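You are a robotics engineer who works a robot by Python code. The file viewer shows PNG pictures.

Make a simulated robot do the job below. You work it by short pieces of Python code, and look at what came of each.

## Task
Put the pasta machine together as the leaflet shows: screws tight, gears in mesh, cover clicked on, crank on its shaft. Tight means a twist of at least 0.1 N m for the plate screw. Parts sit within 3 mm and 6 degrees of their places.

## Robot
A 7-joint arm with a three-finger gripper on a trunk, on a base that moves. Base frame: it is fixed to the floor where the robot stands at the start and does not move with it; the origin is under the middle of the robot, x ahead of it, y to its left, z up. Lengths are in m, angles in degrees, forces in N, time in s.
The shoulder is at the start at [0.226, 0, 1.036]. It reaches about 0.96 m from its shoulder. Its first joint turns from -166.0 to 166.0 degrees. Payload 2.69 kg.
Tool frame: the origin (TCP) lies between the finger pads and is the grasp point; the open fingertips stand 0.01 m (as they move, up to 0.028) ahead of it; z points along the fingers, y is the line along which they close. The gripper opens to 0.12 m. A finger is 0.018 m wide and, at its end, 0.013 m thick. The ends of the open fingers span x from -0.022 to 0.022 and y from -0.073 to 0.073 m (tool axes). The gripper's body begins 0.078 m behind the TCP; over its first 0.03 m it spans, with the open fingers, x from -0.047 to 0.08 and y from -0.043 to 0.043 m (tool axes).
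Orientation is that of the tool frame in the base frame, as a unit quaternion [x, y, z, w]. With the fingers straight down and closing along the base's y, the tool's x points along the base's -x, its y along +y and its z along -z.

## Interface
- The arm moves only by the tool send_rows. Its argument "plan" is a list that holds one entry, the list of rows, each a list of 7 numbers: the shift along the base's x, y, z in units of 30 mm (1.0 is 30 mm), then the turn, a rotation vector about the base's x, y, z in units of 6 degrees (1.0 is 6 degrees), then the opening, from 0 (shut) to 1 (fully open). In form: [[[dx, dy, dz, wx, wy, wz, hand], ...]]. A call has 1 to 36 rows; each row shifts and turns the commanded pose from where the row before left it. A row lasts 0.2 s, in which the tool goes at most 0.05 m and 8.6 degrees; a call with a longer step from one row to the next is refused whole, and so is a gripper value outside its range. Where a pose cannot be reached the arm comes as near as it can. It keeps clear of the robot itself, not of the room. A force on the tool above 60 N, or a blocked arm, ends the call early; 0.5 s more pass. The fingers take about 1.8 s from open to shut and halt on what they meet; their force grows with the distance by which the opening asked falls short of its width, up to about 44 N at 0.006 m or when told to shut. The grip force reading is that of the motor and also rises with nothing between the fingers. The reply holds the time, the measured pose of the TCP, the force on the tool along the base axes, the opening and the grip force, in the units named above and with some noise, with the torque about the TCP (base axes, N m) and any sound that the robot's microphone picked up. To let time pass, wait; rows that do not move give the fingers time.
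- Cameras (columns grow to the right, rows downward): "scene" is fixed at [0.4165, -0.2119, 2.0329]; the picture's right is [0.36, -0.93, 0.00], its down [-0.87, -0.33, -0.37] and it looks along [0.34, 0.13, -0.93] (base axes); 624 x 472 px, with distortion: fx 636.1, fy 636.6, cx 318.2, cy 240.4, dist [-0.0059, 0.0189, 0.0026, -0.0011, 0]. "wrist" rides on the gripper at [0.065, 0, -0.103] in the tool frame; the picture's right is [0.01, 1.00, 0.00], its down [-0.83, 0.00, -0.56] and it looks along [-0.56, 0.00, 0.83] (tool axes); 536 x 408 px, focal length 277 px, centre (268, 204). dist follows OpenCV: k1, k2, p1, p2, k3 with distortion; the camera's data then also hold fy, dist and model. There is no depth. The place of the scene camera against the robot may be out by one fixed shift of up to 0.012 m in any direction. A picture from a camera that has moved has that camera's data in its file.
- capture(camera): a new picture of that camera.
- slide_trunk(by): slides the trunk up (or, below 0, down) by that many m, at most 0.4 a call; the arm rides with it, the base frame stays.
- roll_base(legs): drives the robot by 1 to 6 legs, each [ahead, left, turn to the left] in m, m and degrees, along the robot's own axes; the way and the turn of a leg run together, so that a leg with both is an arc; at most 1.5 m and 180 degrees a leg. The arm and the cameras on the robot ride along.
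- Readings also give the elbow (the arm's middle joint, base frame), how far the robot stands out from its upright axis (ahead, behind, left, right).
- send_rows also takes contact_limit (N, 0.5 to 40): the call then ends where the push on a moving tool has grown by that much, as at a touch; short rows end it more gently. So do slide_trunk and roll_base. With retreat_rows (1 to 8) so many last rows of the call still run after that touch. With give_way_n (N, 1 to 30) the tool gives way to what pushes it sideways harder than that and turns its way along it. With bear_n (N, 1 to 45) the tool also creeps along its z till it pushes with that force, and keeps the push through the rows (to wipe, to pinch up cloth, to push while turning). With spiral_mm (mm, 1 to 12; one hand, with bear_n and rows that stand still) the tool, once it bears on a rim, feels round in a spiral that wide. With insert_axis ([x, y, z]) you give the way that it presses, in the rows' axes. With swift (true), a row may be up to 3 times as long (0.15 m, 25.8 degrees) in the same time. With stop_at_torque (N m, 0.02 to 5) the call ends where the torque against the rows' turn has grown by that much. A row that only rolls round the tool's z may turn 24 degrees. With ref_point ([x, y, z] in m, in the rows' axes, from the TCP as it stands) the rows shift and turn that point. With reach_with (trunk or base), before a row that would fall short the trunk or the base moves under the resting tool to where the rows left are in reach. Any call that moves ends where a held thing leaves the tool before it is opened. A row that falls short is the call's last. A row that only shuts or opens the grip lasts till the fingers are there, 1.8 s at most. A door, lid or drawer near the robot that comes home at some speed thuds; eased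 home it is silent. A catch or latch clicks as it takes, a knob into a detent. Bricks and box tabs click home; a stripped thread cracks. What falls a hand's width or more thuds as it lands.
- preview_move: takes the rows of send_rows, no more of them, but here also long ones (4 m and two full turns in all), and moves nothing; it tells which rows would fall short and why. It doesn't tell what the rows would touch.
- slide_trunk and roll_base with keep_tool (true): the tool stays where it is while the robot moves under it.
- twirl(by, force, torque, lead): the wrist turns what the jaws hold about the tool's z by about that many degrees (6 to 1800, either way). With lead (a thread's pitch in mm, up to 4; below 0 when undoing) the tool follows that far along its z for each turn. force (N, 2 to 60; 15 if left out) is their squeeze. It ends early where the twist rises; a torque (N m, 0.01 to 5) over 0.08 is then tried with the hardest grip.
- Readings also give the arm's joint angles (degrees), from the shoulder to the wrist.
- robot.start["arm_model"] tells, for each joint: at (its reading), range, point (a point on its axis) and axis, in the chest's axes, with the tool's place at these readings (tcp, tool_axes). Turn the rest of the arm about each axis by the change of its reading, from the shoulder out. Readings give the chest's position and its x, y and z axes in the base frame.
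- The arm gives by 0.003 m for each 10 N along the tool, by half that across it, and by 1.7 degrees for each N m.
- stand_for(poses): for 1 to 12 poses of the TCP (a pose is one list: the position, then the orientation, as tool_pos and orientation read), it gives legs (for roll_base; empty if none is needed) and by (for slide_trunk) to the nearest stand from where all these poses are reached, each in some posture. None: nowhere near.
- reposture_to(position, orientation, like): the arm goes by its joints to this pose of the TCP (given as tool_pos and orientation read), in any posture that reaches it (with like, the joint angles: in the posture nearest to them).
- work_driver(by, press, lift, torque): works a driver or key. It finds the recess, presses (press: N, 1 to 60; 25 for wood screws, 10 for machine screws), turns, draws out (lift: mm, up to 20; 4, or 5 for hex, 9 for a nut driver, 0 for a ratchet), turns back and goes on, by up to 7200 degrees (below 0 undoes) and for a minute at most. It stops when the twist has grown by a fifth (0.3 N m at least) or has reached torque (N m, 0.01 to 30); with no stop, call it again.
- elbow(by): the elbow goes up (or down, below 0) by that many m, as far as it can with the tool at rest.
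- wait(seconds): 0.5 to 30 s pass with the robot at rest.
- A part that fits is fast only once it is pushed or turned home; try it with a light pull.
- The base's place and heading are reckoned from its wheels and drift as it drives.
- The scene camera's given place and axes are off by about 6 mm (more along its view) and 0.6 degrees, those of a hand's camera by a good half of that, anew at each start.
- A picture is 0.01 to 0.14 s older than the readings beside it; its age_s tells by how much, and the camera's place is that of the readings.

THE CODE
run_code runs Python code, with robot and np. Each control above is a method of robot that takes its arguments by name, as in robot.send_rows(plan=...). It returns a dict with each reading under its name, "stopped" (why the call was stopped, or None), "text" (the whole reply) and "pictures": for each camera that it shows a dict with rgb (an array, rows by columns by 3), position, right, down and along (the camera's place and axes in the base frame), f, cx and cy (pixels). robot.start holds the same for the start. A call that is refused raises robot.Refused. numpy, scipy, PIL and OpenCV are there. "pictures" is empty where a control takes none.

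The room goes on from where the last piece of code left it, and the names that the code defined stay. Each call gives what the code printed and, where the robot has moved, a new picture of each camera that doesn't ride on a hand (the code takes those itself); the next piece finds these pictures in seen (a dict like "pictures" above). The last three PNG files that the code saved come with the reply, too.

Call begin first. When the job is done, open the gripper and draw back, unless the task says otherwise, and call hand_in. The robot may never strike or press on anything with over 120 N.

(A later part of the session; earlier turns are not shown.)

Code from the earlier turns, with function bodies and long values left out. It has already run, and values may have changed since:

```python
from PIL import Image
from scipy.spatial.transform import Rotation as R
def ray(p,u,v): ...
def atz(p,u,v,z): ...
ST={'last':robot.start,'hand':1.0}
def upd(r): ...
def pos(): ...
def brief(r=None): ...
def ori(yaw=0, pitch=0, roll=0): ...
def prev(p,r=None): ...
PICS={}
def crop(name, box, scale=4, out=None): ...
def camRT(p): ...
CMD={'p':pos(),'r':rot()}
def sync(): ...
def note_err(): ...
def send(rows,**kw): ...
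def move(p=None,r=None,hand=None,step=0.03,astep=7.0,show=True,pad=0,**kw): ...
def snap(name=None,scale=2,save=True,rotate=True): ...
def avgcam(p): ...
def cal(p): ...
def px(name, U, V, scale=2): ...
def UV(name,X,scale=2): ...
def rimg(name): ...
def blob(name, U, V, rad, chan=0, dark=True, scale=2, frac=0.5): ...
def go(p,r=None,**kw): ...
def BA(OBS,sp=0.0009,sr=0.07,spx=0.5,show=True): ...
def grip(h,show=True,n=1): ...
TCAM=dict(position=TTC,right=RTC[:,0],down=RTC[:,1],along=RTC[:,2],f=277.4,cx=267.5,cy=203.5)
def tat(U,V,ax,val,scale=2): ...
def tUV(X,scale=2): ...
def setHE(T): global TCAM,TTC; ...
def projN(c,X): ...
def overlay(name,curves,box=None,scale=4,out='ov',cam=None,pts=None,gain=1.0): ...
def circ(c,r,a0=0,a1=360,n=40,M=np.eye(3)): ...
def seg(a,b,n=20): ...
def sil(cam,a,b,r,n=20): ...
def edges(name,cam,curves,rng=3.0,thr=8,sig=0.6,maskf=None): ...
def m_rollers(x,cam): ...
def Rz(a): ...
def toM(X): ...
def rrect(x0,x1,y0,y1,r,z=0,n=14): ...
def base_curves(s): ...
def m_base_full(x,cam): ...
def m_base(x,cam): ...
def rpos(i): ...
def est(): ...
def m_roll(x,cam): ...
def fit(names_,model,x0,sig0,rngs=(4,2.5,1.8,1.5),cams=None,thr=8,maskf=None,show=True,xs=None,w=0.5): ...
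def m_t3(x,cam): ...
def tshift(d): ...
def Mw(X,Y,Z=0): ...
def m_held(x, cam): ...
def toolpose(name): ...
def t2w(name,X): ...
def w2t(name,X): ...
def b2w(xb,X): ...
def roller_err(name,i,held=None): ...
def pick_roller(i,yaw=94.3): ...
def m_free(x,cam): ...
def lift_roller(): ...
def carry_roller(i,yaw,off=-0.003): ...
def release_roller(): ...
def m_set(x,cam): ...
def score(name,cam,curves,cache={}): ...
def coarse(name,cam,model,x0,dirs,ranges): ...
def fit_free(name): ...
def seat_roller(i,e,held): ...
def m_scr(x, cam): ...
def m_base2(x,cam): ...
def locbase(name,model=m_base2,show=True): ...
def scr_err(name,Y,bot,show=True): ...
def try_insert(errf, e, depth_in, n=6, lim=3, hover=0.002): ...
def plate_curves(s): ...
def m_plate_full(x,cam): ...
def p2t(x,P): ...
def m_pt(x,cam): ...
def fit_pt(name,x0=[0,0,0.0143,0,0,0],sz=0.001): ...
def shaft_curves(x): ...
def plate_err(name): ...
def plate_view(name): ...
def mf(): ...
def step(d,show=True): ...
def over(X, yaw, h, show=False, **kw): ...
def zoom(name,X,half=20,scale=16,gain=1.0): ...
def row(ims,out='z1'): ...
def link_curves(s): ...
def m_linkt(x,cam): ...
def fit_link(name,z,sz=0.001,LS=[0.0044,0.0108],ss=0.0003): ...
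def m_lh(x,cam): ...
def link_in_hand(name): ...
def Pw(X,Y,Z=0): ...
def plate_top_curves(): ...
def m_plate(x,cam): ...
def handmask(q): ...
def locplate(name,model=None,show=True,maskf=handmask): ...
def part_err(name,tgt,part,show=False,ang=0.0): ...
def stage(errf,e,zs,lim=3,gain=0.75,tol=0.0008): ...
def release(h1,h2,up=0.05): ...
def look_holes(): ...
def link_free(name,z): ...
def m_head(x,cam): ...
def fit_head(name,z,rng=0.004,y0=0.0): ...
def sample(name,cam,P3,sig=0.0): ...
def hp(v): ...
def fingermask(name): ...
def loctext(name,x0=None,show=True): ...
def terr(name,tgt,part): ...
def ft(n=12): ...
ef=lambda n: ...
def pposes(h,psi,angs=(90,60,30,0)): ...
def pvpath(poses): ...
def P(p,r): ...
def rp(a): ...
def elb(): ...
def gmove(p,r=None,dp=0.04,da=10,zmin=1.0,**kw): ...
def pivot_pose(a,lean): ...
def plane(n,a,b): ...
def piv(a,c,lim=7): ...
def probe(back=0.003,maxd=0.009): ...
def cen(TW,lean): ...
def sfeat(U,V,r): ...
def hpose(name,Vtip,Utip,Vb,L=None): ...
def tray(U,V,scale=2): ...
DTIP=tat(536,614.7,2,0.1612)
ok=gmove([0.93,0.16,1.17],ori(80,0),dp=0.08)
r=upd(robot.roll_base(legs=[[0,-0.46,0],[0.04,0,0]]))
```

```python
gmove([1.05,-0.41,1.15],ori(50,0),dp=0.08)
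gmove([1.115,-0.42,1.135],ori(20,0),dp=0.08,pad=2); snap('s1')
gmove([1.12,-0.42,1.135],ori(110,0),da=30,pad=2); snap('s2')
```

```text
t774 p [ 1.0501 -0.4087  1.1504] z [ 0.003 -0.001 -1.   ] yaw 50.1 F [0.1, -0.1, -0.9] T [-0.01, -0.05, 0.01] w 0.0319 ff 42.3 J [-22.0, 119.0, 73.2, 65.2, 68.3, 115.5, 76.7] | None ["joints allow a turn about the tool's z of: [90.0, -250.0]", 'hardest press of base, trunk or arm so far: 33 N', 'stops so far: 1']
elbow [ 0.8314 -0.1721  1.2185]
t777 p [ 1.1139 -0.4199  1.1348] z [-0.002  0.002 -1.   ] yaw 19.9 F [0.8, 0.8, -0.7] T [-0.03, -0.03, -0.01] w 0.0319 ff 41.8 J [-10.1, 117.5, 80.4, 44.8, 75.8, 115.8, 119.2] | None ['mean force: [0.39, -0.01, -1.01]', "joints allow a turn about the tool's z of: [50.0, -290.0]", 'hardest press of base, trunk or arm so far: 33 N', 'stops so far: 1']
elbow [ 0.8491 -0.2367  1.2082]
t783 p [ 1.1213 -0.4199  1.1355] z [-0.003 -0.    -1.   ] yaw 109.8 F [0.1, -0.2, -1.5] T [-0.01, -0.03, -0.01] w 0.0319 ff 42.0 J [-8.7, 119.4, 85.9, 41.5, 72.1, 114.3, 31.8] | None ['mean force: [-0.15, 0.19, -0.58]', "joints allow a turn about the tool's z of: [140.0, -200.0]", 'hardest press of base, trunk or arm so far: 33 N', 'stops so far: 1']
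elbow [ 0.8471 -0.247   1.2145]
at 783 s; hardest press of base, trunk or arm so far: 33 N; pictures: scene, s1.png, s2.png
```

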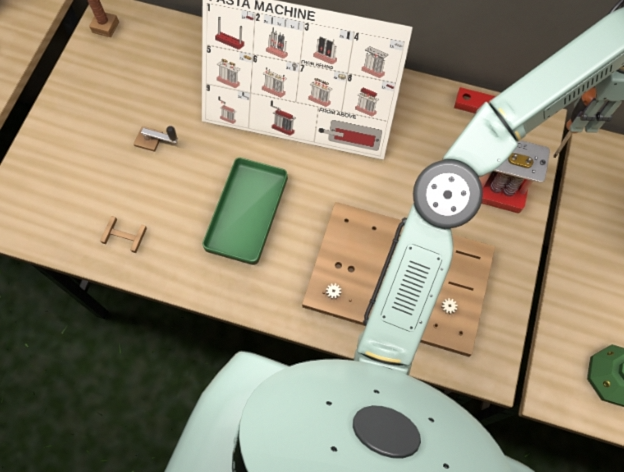

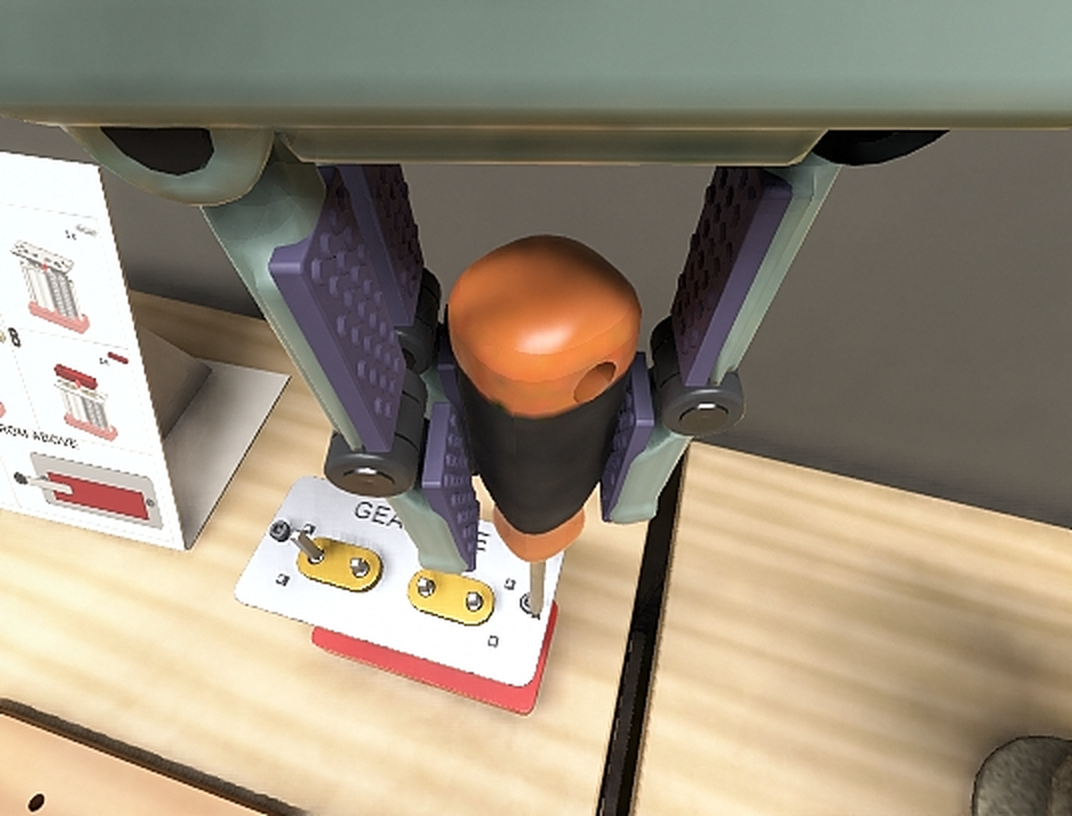

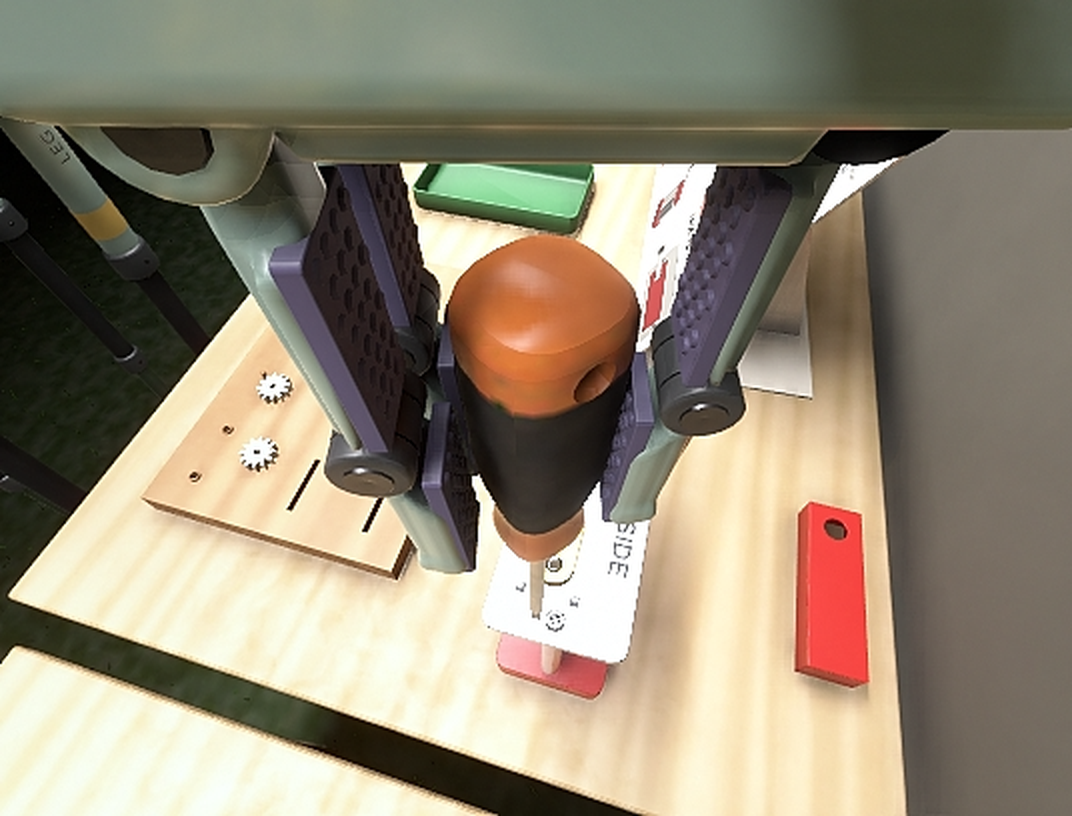

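```python
move(CMD['p']+[0,0,0.01],show=False)
r=upd(robot.roll_base(legs=[[0.025,-0.07,0]],keep_tool=True)); sync(); brief(); print(r['robot x, y, heading'],elb())
gmove([1.122,-0.42,1.125],ori(110,0),pad=2); snap('s2',save=False); crop('s2',(230,270,320,340),10,out='c1')
gmove([1.122,-0.412,1.125],ori(50,0),da=30,pad=2); snap('s3',save=False); crop('s3',(230,270,320,340),10,out='c2')
```

```text
t786 p [ 1.1228 -0.4189  1.1445] z [-0.003 -0.    -1.   ] yaw 109.8 F [0.4, -0.3, -1.6] T [-0.01, 0.0, -0.01] w 0.0319 ff 41.9 J [-23.9, 121.6, 82.4, 55.9, 66.2, 112.9, 30.5] | None ['hardest press of base, trunk or arm so far: 33 N', 'stops so far: 1']
[0.3304, -0.3189, -0.8] [ 0.8499 -0.2357  1.2258]
t786 p [ 1.1205 -0.4235  1.1258] z [-0.003 -0.    -1.   ] yaw 109.7 F [-0.6, -0.5, -0.5] T [0.02, -0.01, -0.02] w 0.0319 ff 42.7 J [-25.6, 120.1, 82.3, 60.1, 66.2, 110.8, 28.6] | None ['mean force: [-0.27, 0.05, -1.25]', "joints allow a turn about the tool's z of: [140.0, -200.0]", 'hardest press of base, trunk or arm so far: 33 N', 'stops so far: 1']
elbow [ 0.8517 -0.2259  1.2185]
t790 p [ 1.121  -0.412   1.1256] z [-0.003  0.001 -1.   ] yaw 49.8 F [-0.1, 0.2, -1.1] T [-0.04, 0.0, 0.02] w 0.0319 ff 42.3 J [-26.2, 116.8, 76.4, 60.6, 71.5, 113.9, 87.7] | None ['mean force: [0.01, -0.06, -0.64]', "joints allow a turn about the tool's z of: [80.0, -260.0]", 'hardest press of base, trunk or arm so far: 33 N', 'stops so far: 1']
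elbow [ 0.8596 -0.2196  1.205 ]
at 790 s; hardest press of base, trunk or arm so far: 33 N; pictures: scene, c1.png, c2.png
```

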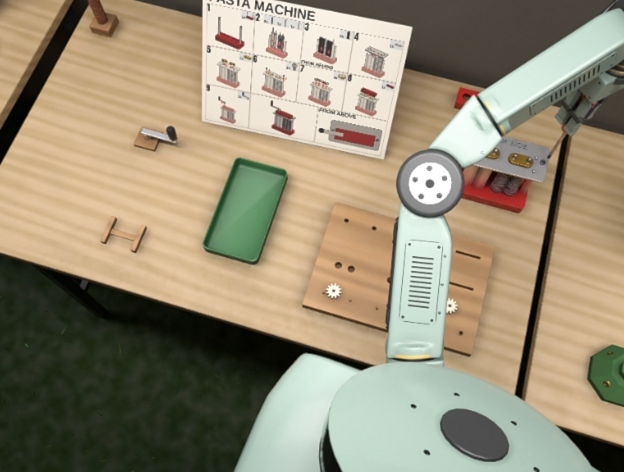

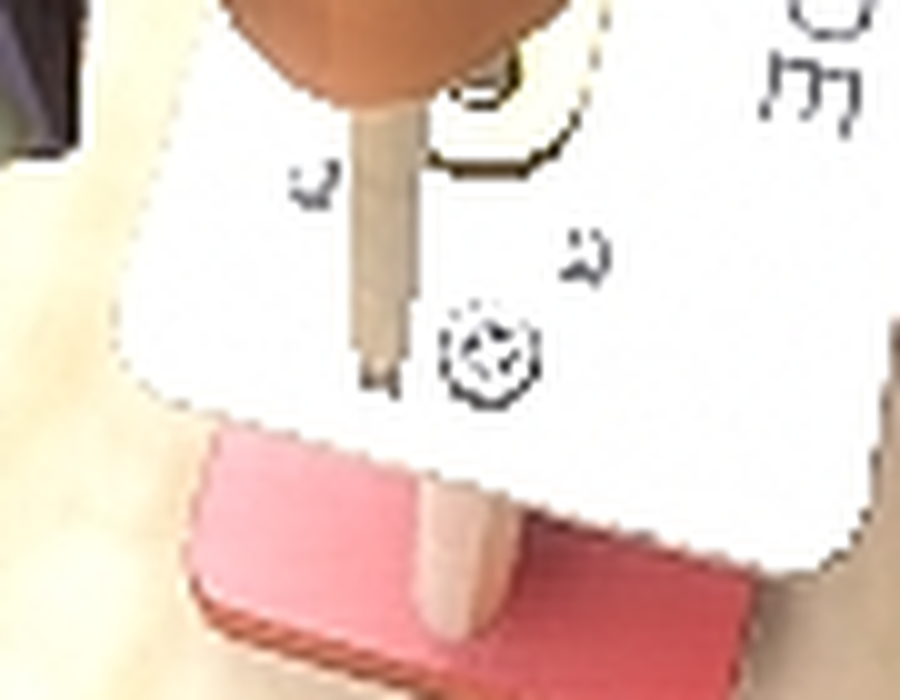

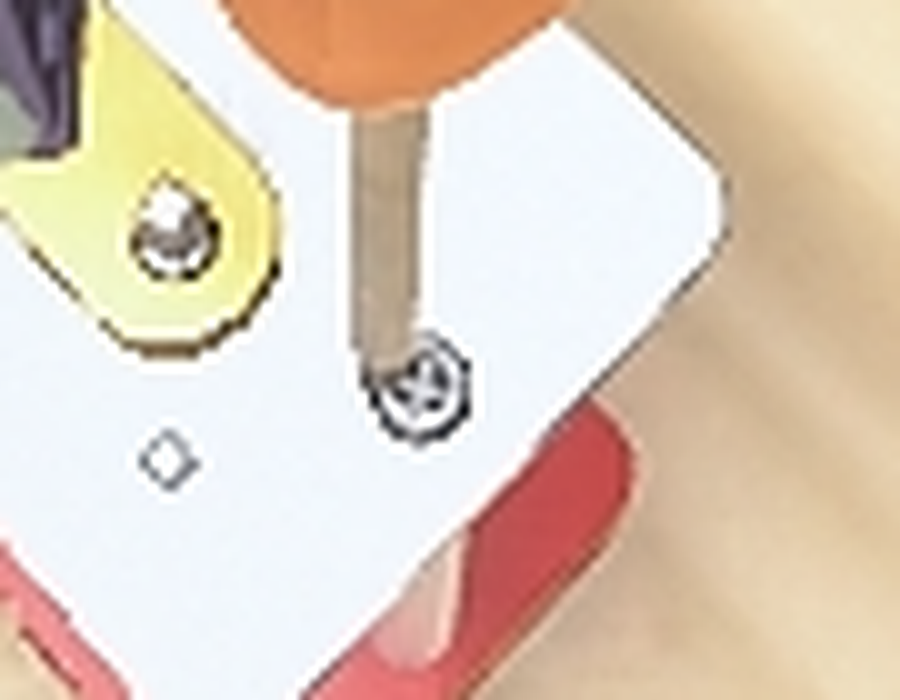

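```python
ZH=0.9366
for n,(x,y) in dict(s2=(279.0,305.2),s3=(272.0,308.4)).items():
    h=atz(*px(n,2*x,2*y),ZH); t=t2w(n,DTIP); print(n,h,t,((h-t)*1000).round(1))
e=h-t
move(CMD['p']+[e[0],e[1],e[2]+0.012],step=0.005,pad=2,contact_limit=3)
snap('s4',save=False); crop('s4',(248,288,288,328),20,out='c1')
q=projN(cal(PICS['s4']),np.array([np.r_[t2w('s4',DTIP)[:2],ZH]])); print(q,t2w('s4',DTIP))
overlay('s4',[circ(np.r_[t2w('s4',DTIP)[:2],ZH-0.002],0.00525),np.array([t2w('s4',DTIP)])],box=(248,288,288,328),scale=20)
```

```text
s2 [ 1.1262 -0.4103  0.9366] [ 1.1187 -0.4225  0.9645] [  7.5  12.2 -27.9]
s3 [ 1.1266 -0.4091  0.9366] [ 1.1199 -0.4109  0.9643] [  6.7   1.8 -27.7]
t791 p [ 1.1272 -0.4099  1.1112] z [-0.001 -0.003 -1.   ] yaw 49.9 F [-0.7, 0.2, -0.4] T [0.0, 0.03, 0.02] w 0.0319 ff 41.6 J [-26.6, 115.5, 77.1, 61.7, 72.2, 112.5, 87.7] | None ['mean force: [-0.13, -0.24, -1.0]', "joints allow a turn about the tool's z of: [80.0, -260.0]", 'hardest press of base, trunk or arm so far: 33 N', 'stops so far: 1']
[[267.9943 310.7464]] [ 1.1262 -0.4091  0.9496]
at 791 s; hardest press of base, trunk or arm so far: 33 N; pictures: scene, c1.png, ov.png
```

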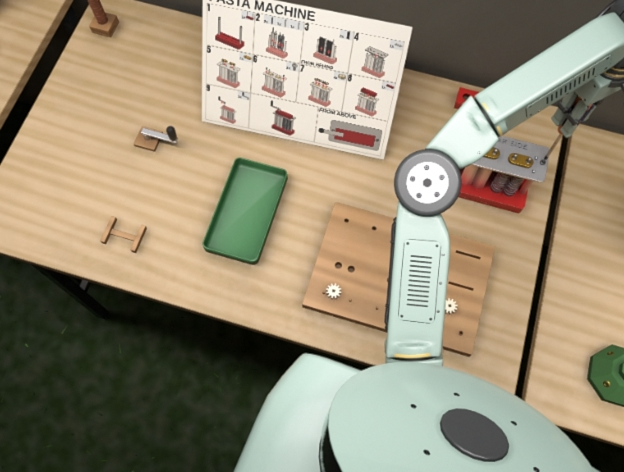

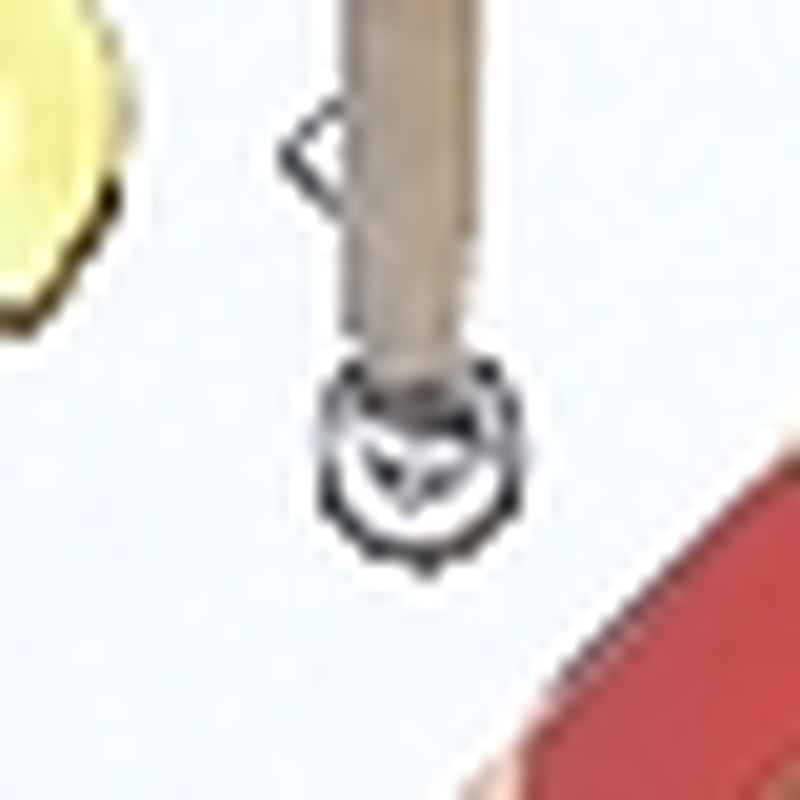

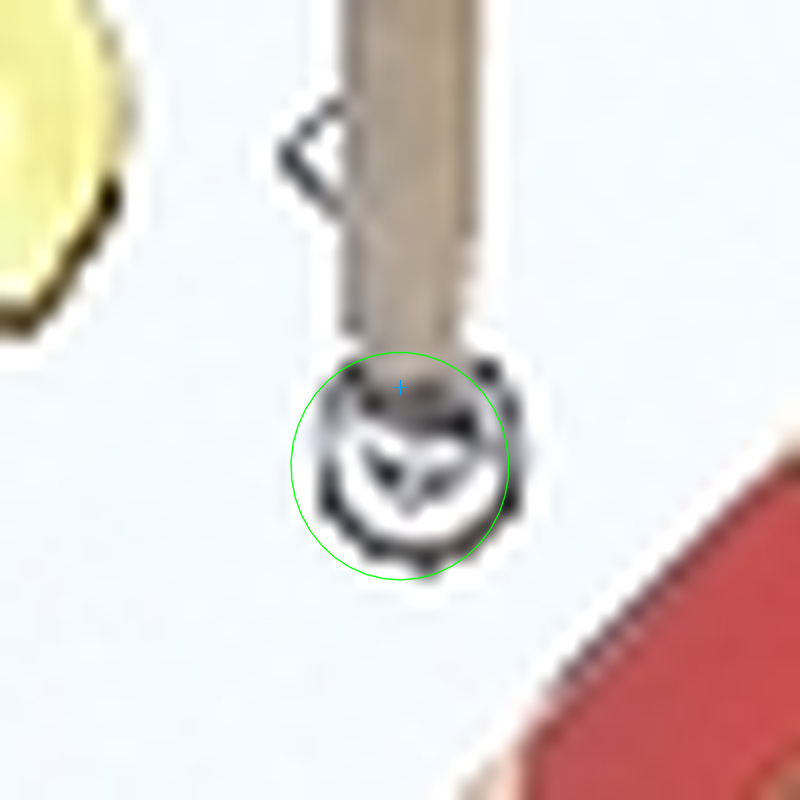

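```python
move(tshift([-0.0005,-0.0009,0])+[0,0,-0.006],step=0.003,pad=2,contact_limit=3)
snap('s5',save=False)
overlay('s5',[circ(np.r_[t2w('s5',DTIP)[:2],ZH-0.002],0.00525),np.array([t2w('s5',DTIP)])],box=(248,288,288,328),scale=20); print(t2w('s5',DTIP))
```

```text
t792 p [ 1.1293 -0.4113  1.1034] z [ 0.  0. -1.] yaw 49.9 F [0.7, 0.8, -1.0] T [0.01, 0.04, 0.02] w 0.0319 ff 42.3 J [-26.7, 114.9, 77.3, 62.4, 72.4, 111.9, 87.4] | None ['mean force: [0.13, -0.21, -1.05]', "joints allow a turn about the tool's z of: [80.0, -260.0]", 'hardest press of base, trunk or arm so far: 33 N', 'stops so far: 1']
[ 1.1285 -0.4101  0.9423]
at 792 s; hardest press of base, trunk or arm so far: 33 N; pictures: scene, ov.png
```

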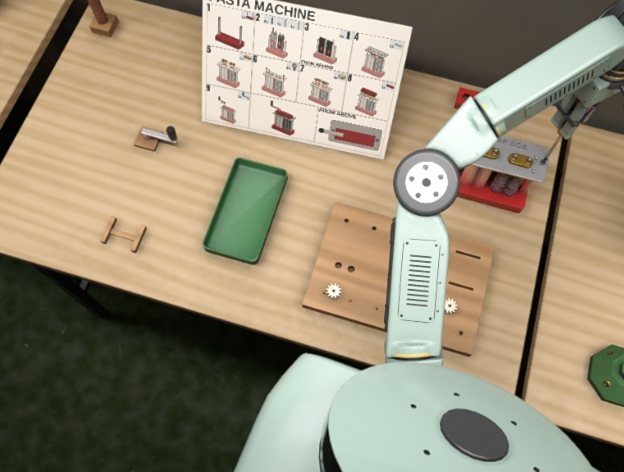

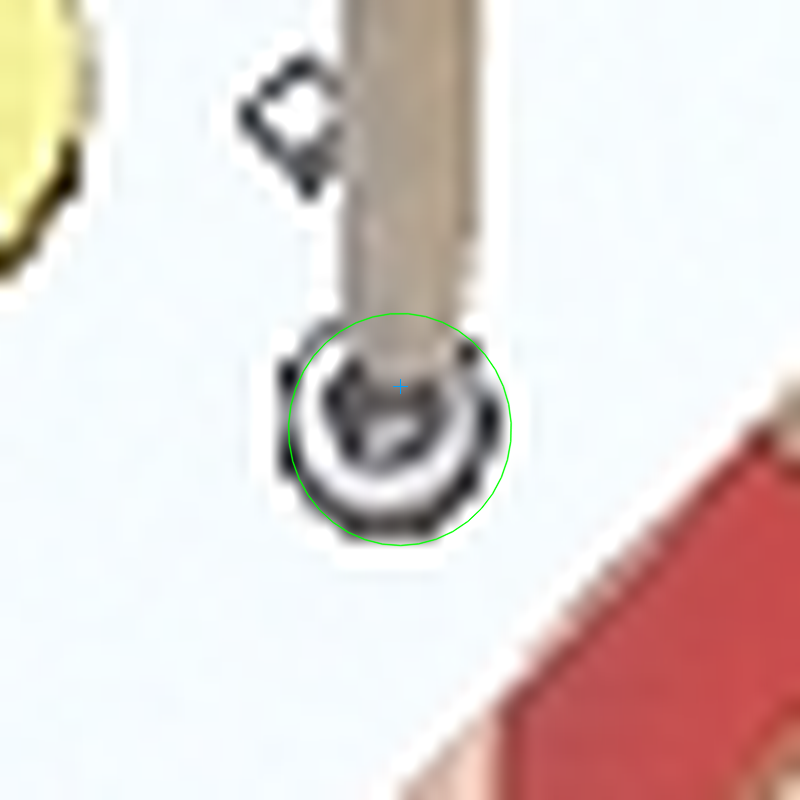

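```python
r=upd(robot.work_driver(by=2200,press=10,lift=4,torque=0.2)); sync(); print(r['text'])
snap('s6'); crop('s6',(228,268,308,348),10,out='c1')
```

```text
time_s: 853.0
tool_pos: [1.1265, -0.4093, 1.0996]
orientation: [-0.138, 0.99, -0.003, 0.004]
force: [0.1, 0.2, -0.9]
torque: [0.02, 0.01, -0.01]
grip_width: 0.0319
finger_force: 41.7
joint angles: [-27.0, 111.6, 72.4, 64.2, 77.0, 113.9, 120.1]
elbow: [0.8693, -0.2085, 1.1758]
trunk travel left (down, up): [-0.614, -0.001]
robot x, y, heading: [0.3305, -0.3191, -0.8]
stands out: [0.847, 0.306, 0.306, 0.306]
chest position: [0.4573, -0.3229, 1.0367]
chest axes: [[0.9999, -0.0127, -0.0001], [0.0127, 0.9999, 0.0], [0.0001, 0.0, 1.0]]
hardest press of base, trunk or arm so far: 33 N
stops so far: 1
turned: 798.0
at 853 s; hardest press of base, trunk or arm so far: 33 N; pictures: scene, s6.png, c1.png
```

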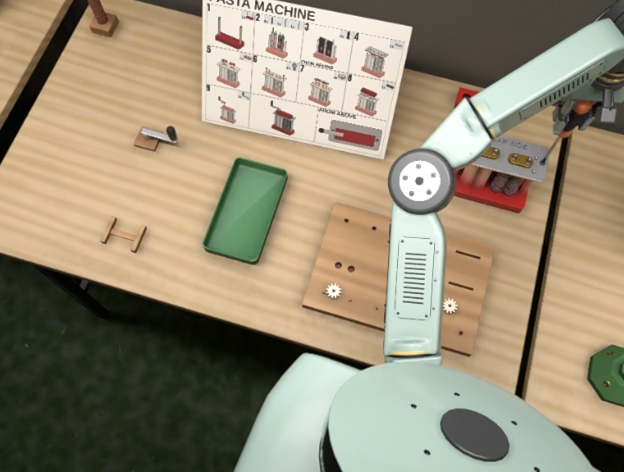

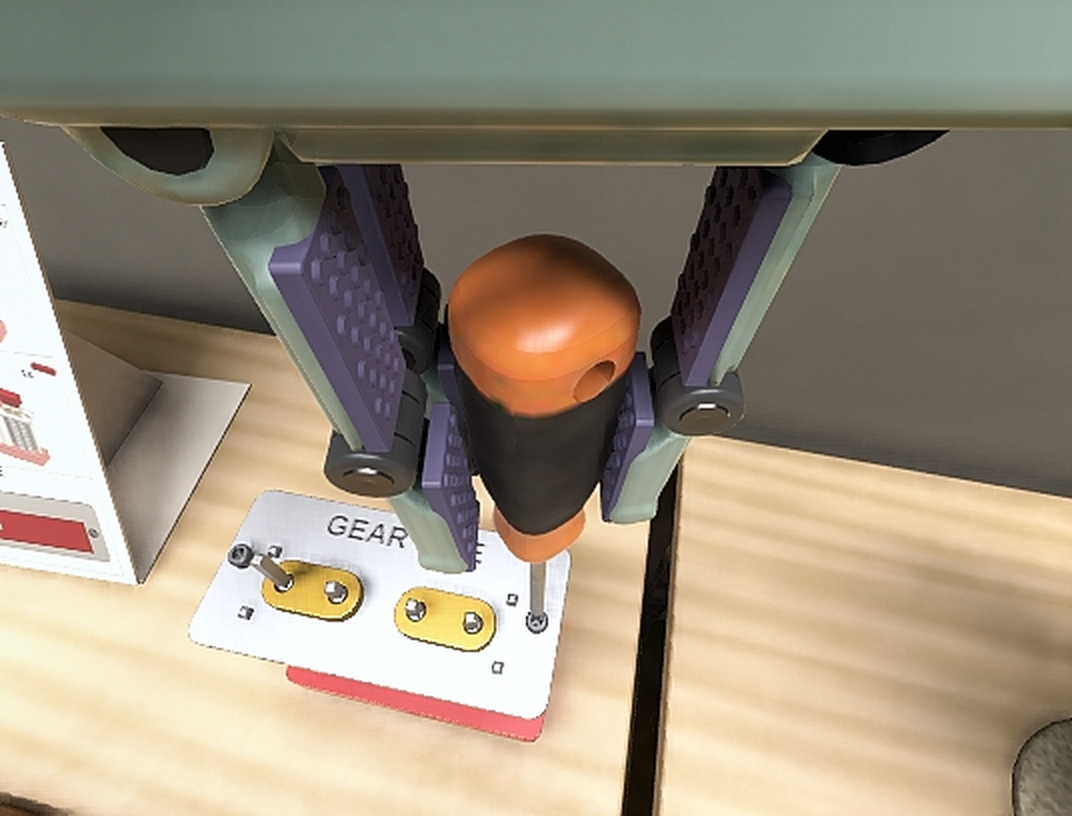

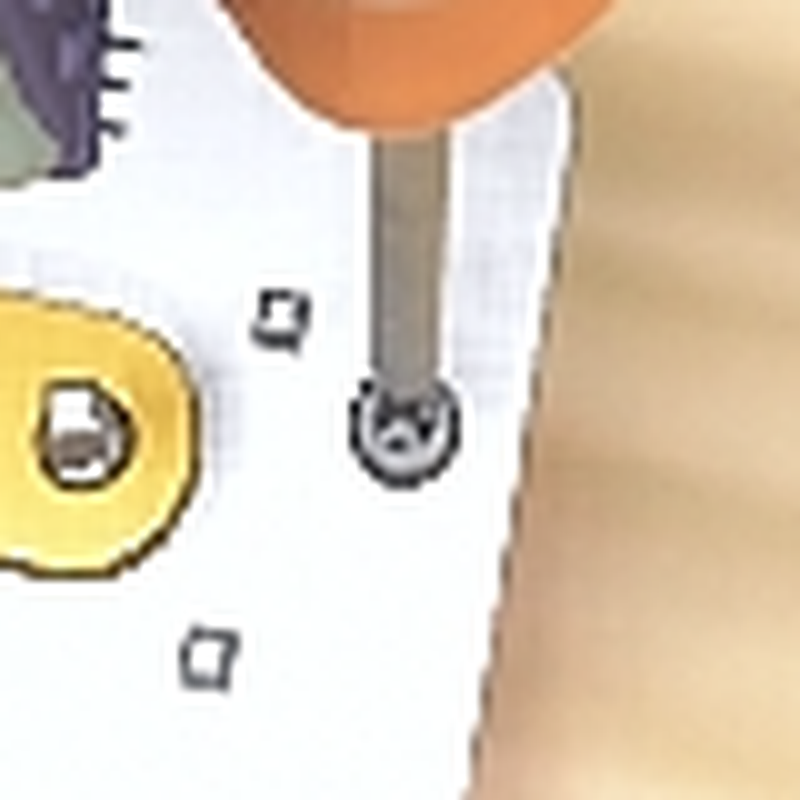

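```python
r=upd(robot.work_driver(by=2200,press=10,lift=4,torque=0.2)); sync(); print(r['text'])
snap('s7'); crop('s7',(228,268,308,348),10,out='c1')
```

```text
time_s: 898.7
tool_pos: [1.1263, -0.4107, 1.0924]
orientation: [0.995, 0.099, -0.003, -0.003]
force: [0.3, -0.3, 1.2]
torque: [0.02, 0.02, -0.07]
grip_width: 0.0319
finger_force: 42.4
joint angles: [-28.7, 119.4, 85.7, 64.7, 64.4, 106.0, -52.8]
elbow: [0.8509, -0.2093, 1.2178]
trunk travel left (down, up): [-0.615, -0.002]
robot x, y, heading: [0.3305, -0.3191, -0.8]
stands out: [0.884, 0.306, 0.306, 0.306]
chest position: [0.4564, -0.3225, 1.038]
chest axes: [[0.9999, -0.0127, 0.0002], [0.0127, 0.9999, -0.0001], [-0.0002, 0.0001, 1.0]]
hardest press of base, trunk or arm so far: 33 N
stops so far: 1
turned: 735.0
stopped: the twist has grown
at 899 s; hardest press of base, trunk or arm so far: 33 N; pictures: scene, s7.png, c1.png
```

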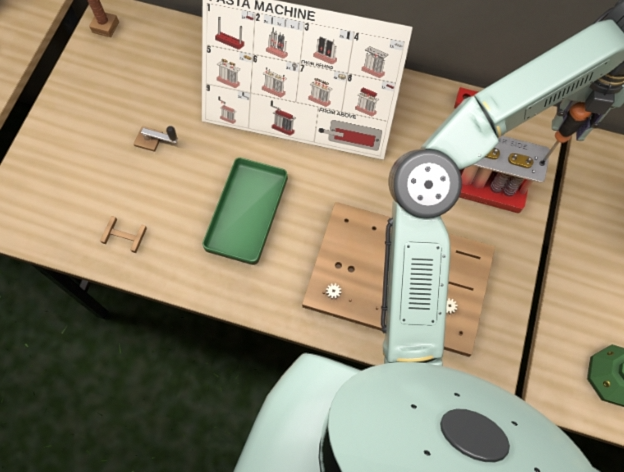

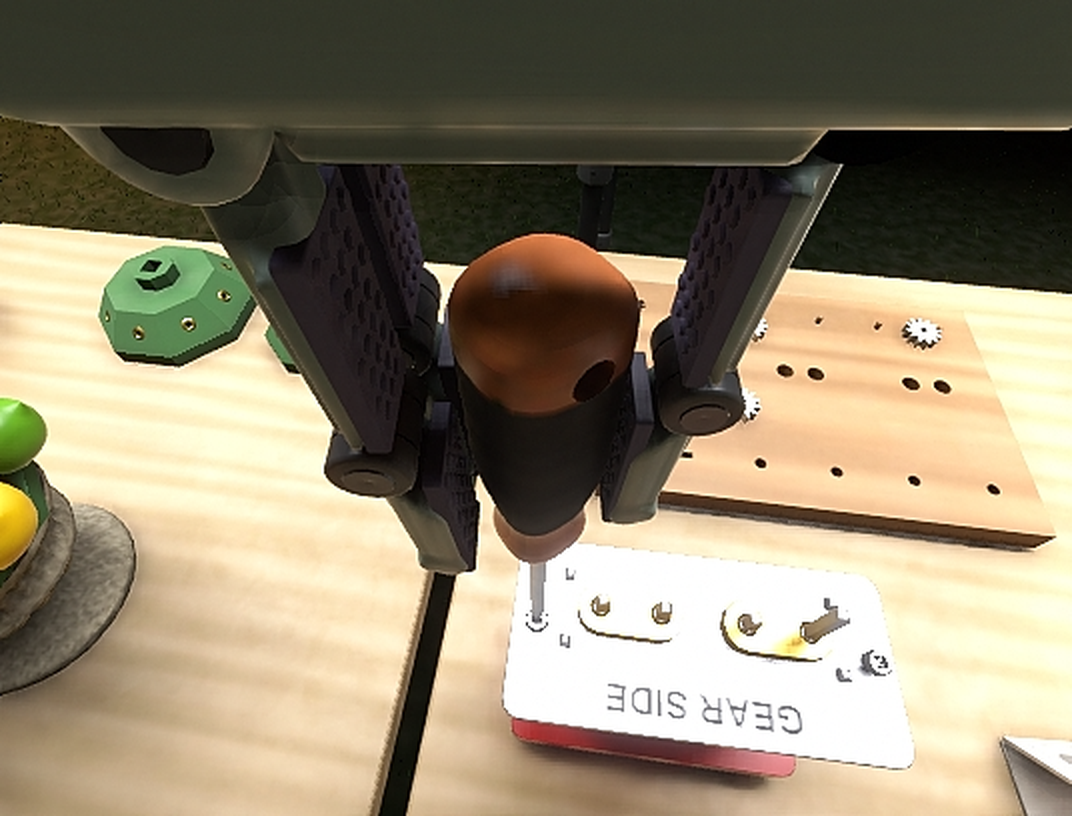

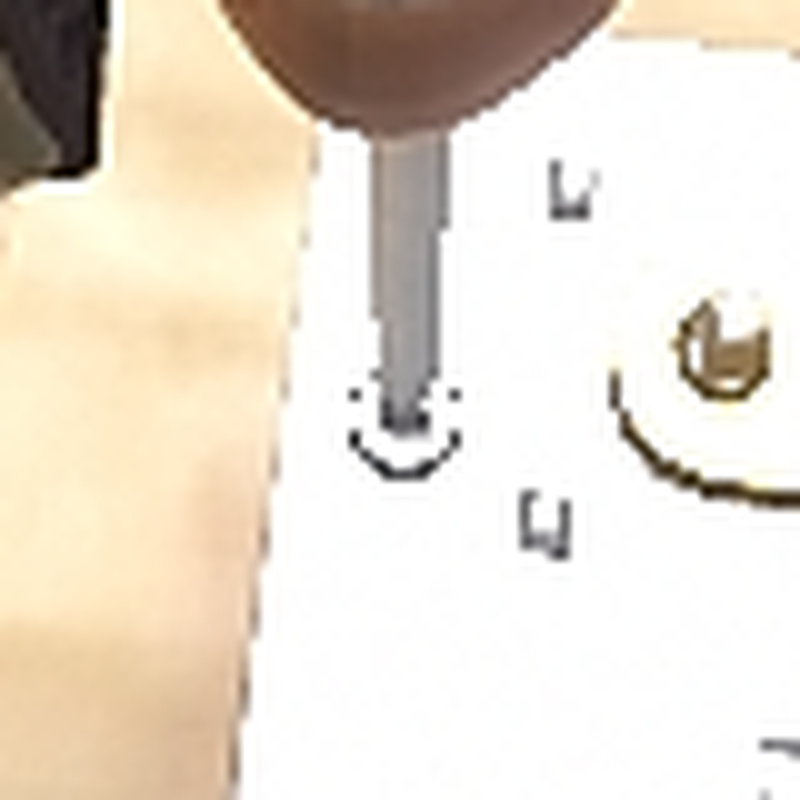

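```python
def twist_check(maxdeg=24,tmax=0.19,stepd=2.0):
    for i in range(8):
        f=step([0,0,-0.001],show=False)
        if f[2]>7.5: break
    F,T,sd=ft(5); print('press',F.round(1),T.round(3),pos())
    tot=0
    while tot<maxdeg:
        tipw=CMD['p']+CMD['r'].apply(DTIP); r=R.from_euler('z',-stepd,degrees=True)*CMD['r']
        move(tipw-r.apply(DTIP),r,pad=1,show=False); tot+=stepd
        F,T,sd=ft(4); print(tot,'F',F.round(1),'Tz %.3f'%T[2],'T',T.round(2),'z',pos()[2], ST['last'].get('sound',''))
        if T[2]>tmax: break
    return tot
print(ST['last'].keys())
tot=twist_check()
```

```text
dict_keys(['stopped', 'text', 'time_s', 'tool_pos', 'orientation', 'force', 'torque', 'grip_width', 'finger_force', 'joint angles', 'elbow', 'trunk travel left (down, up)', 'robot x, y, heading', 'stands out', 'chest position', 'chest axes', 'hardest press of base, trunk or arm so far', 'stops so far', 'turned', 'pictures'])
press [-0.2  0.1  8.5] [ 0.006  0.07  -0.02 ] [ 1.1245 -0.4101  1.0919]
2.0 F [-0.6 -0.1  8. ] Tz -0.003 T [ 0.01  0.05 -0.  ] z 1.0919 
4.0 F [-0.5  0.1  7.6] Tz 0.017 T [-0.01  0.14  0.02] z 1.0931 
6.0 F [-0.9 -0.1  7.6] Tz -0.003 T [ 0.04  0.01 -0.  ] z 1.0931 
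8.0 F [-0.5 -0.5  5.7] Tz 0.007 T [-0.06  0.04  0.01] z 1.0924 
10.0 F [-0.8 -0.4  7.8] Tz 0.095 T [-0.03  0.1   0.1 ] z 1.0922 
12.0 F [-0.7 -0.8  7.9] Tz 0.107 T [-0.11  0.11  0.11] z 1.0922 
14.0 F [-0.8 -0.3  7.9] Tz 0.087 T [-0.06  0.07  0.09] z 1.0918 
16.0 F [-0.5 -0.4  8.1] Tz 0.150 T [-0.07  0.05  0.15] z 1.0917 
18.0 F [-0.6 -0.4  8.3] Tz 0.165 T [-0.03  0.06  0.16] z 1.0917 
20.0 F [-0.5  0.1  8.1] Tz 0.163 T [-0.04  0.13  0.16] z 1.0917 
22.0 F [-1.3 -0.4  8.1] Tz 0.157 T [-0.07  0.16  0.16] z 1.0917 
24.0 F [-0.8  0.3 10.3] Tz 0.180 T [0.12 0.02 0.18] z 1.0917
at 938 s; hardest press of base, trunk or arm so far: 33 N; pictures: scene
```

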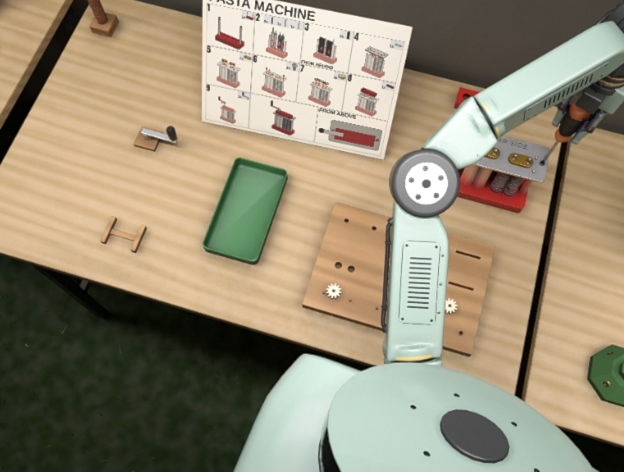

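```python
snap('s8')
for n,pts in dict(s7=[(504,712),(912,764)]).items():
    W7=[atz(*px(n,*p),0.9294) for p in pts]; print(W7)
ims=[overlay(n,[np.array([W7[0]]),np.array([W7[1]])],box=(200,100,500,408),scale=3,out=None) for n in ('s7','s8')]
Image.fromarray(np.hstack(ims)).save('ov.png')
```

```text
[array([ 1.1661, -0.417 ,  0.9294]), array([ 1.1504, -0.2505,  0.9294])]
at 938 s; hardest press of base, trunk or arm so far: 33 N; pictures: s8.png, ov.png
```

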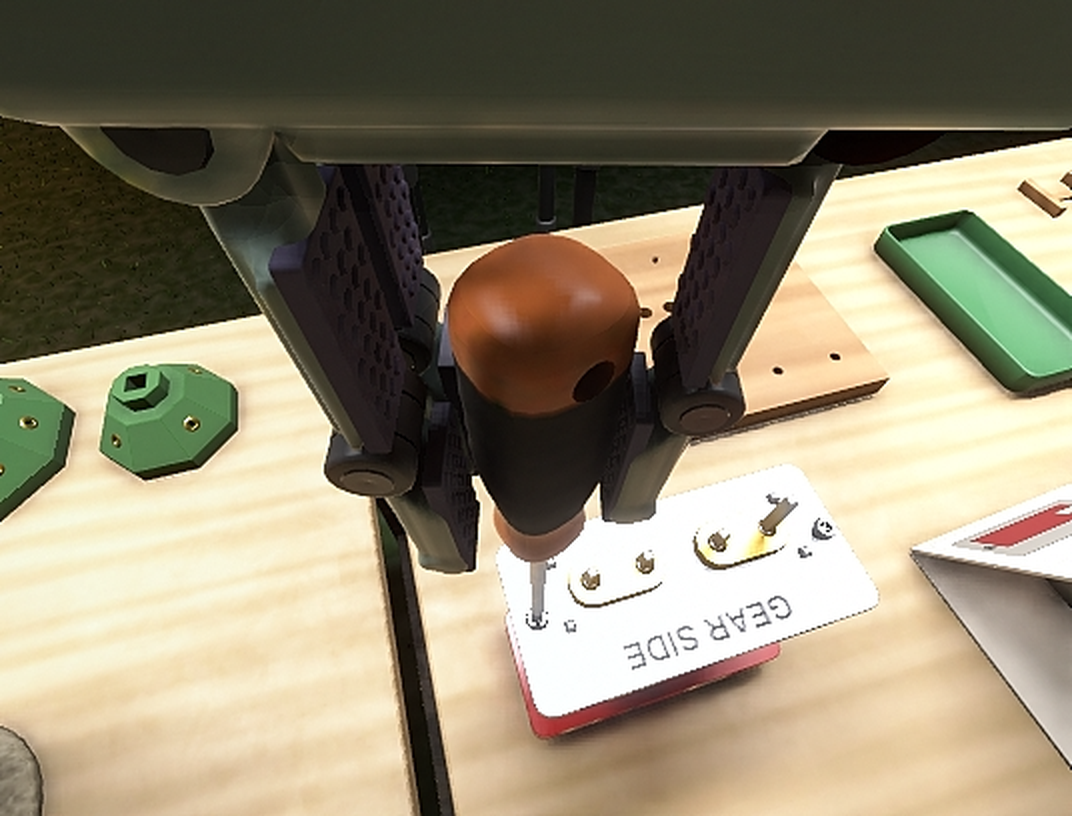

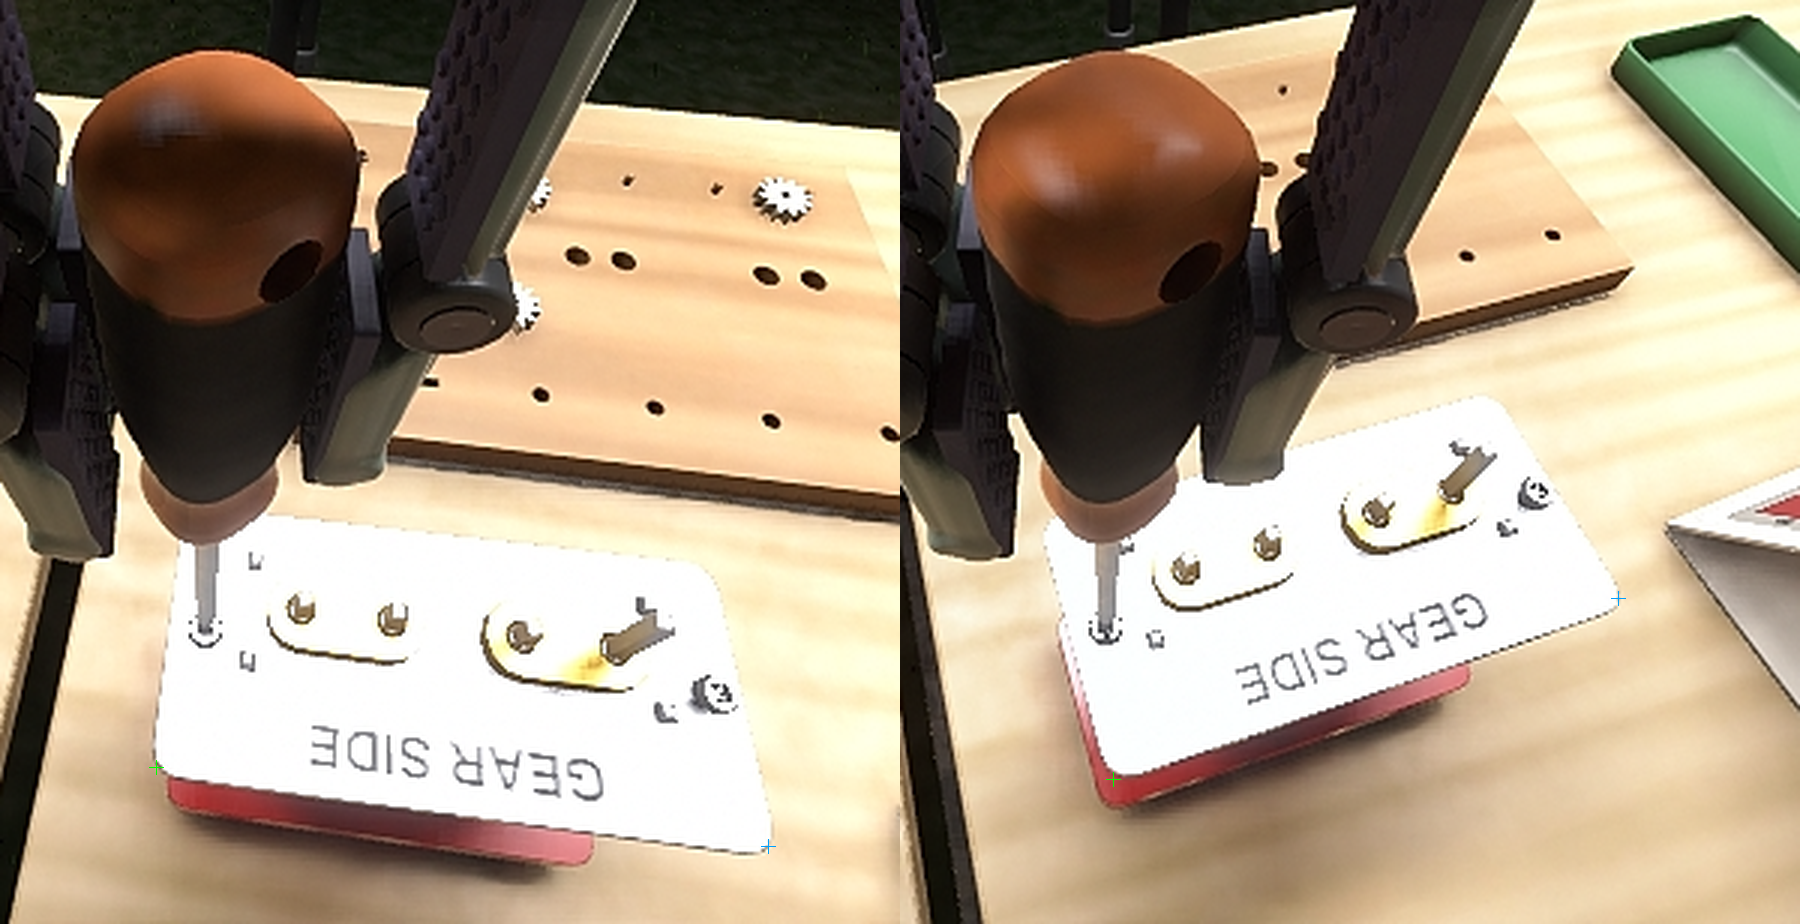

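```python
def twist_more(maxdeg=12,tmax=0.205,stepd=3.0,n=5):
    tot=0
    while tot<maxdeg:
        tipw=CMD['p']+CMD['r'].apply(DTIP); r=R.from_euler('z',-stepd,degrees=True)*CMD['r']
        res=move(tipw-r.apply(DTIP),r,pad=1,show=False); tot+=stepd
        extra=[l for l in res['text'].split('\n') if 'sound' in l or 'crack' in l or 'click' in l]
        F,T,sd=ft(n); print(tot,'F',F.round(1),'Tz %.3f'%T[2],'T',T.round(2),'z',pos()[2],extra)
        if T[2]>tmax: break
twist_more()
```

```text
3.0 F [-0.9  0.3 10. ] Tz 0.124 T [0.08 0.08 0.12] z 1.0937 []
6.0 F [-0.2  0.1 10.1] Tz 0.190 T [-0.02  0.14  0.19] z 1.0917 []
9.0 F [-0.3 -0.1 10.2] Tz 0.188 T [-0.05  0.06  0.19] z 1.0923 []
12.0 F [-0.6  0.7  8.1] Tz 0.200 T [0.1  0.09 0.2 ] z 1.0933 []
at 950 s; hardest press of base, trunk or arm so far: 33 N; pictures: scene
```

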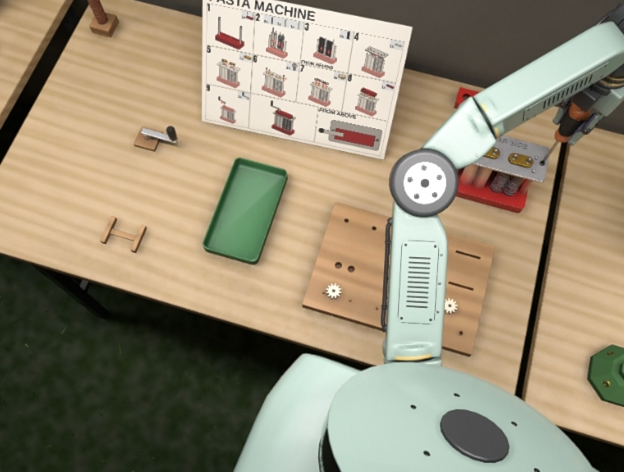

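```python
tipw=CMD['p']+CMD['r'].apply(DTIP); r=R.from_euler('z',3,degrees=True)*CMD['r']
move(tipw-r.apply(DTIP),r,pad=1,show=False)
move(CMD['p']+[0,0,0.012],step=0.003,pad=1); 
move(CMD['p']+[0,0,0.042],step=0.012,show=False)
gmove([1.112,-0.255,1.145],ori(60,0),dp=0.06,da=30)
gmove([1.110,-0.250,1.122],ori(60,0),pad=2,contact_limit=3)
snap('s9'); crop('s9',(228,268,308,348),10,out='c1')
```

```text
t952 p [ 1.1265 -0.4115  1.1005] z [ 0.003  0.014 -1.   ] yaw 158.0 F [0.3, -1.2, -0.7] T [0.01, 0.01, 0.02] w 0.0319 ff 42.2 J [-27.9, 118.0, 82.5, 64.1, 67.8, 108.4, -20.2] | None ["joints allow a turn about the tool's z of: [190.0, -150.0]", 'hardest press of base, trunk or arm so far: 33 N', 'stops so far: 1']
t958 p [ 1.113  -0.2521  1.1495] z [ 0.003 -0.005 -1.   ] yaw 59.5 F [-0.7, 0.0, -1.0] T [-0.02, 0.0, 0.01] w 0.0319 ff 42.0 J [-43.0, 119.0, 75.8, 60.1, 69.5, 115.1, 94.4] | None ["joints allow a turn about the tool's z of: [70.0, -260.0]", 'hardest press of base, trunk or arm so far: 33 N', 'stops so far: 1']
elbow [ 0.8089 -0.1415  1.2195]
t960 p [ 1.11   -0.2482  1.1239] z [ 0.003 -0.005 -1.   ] yaw 59.5 F [0.2, 0.1, -0.6] T [0.02, 0.02, -0.01] w 0.0319 ff 42.1 J [-45.6, 117.0, 75.6, 65.1, 69.6, 112.8, 92.6] | None ['mean force: [-0.21, -0.04, -1.09]', "joints allow a turn about the tool's z of: [80.0, -260.0]", 'hardest press of base, trunk or arm so far: 33 N', 'stops so far: 1']
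elbow [ 0.8047 -0.1272  1.2084]
at 960 s; hardest press of base, trunk or arm so far: 33 N; pictures: scene, s9.png, c1.png
```

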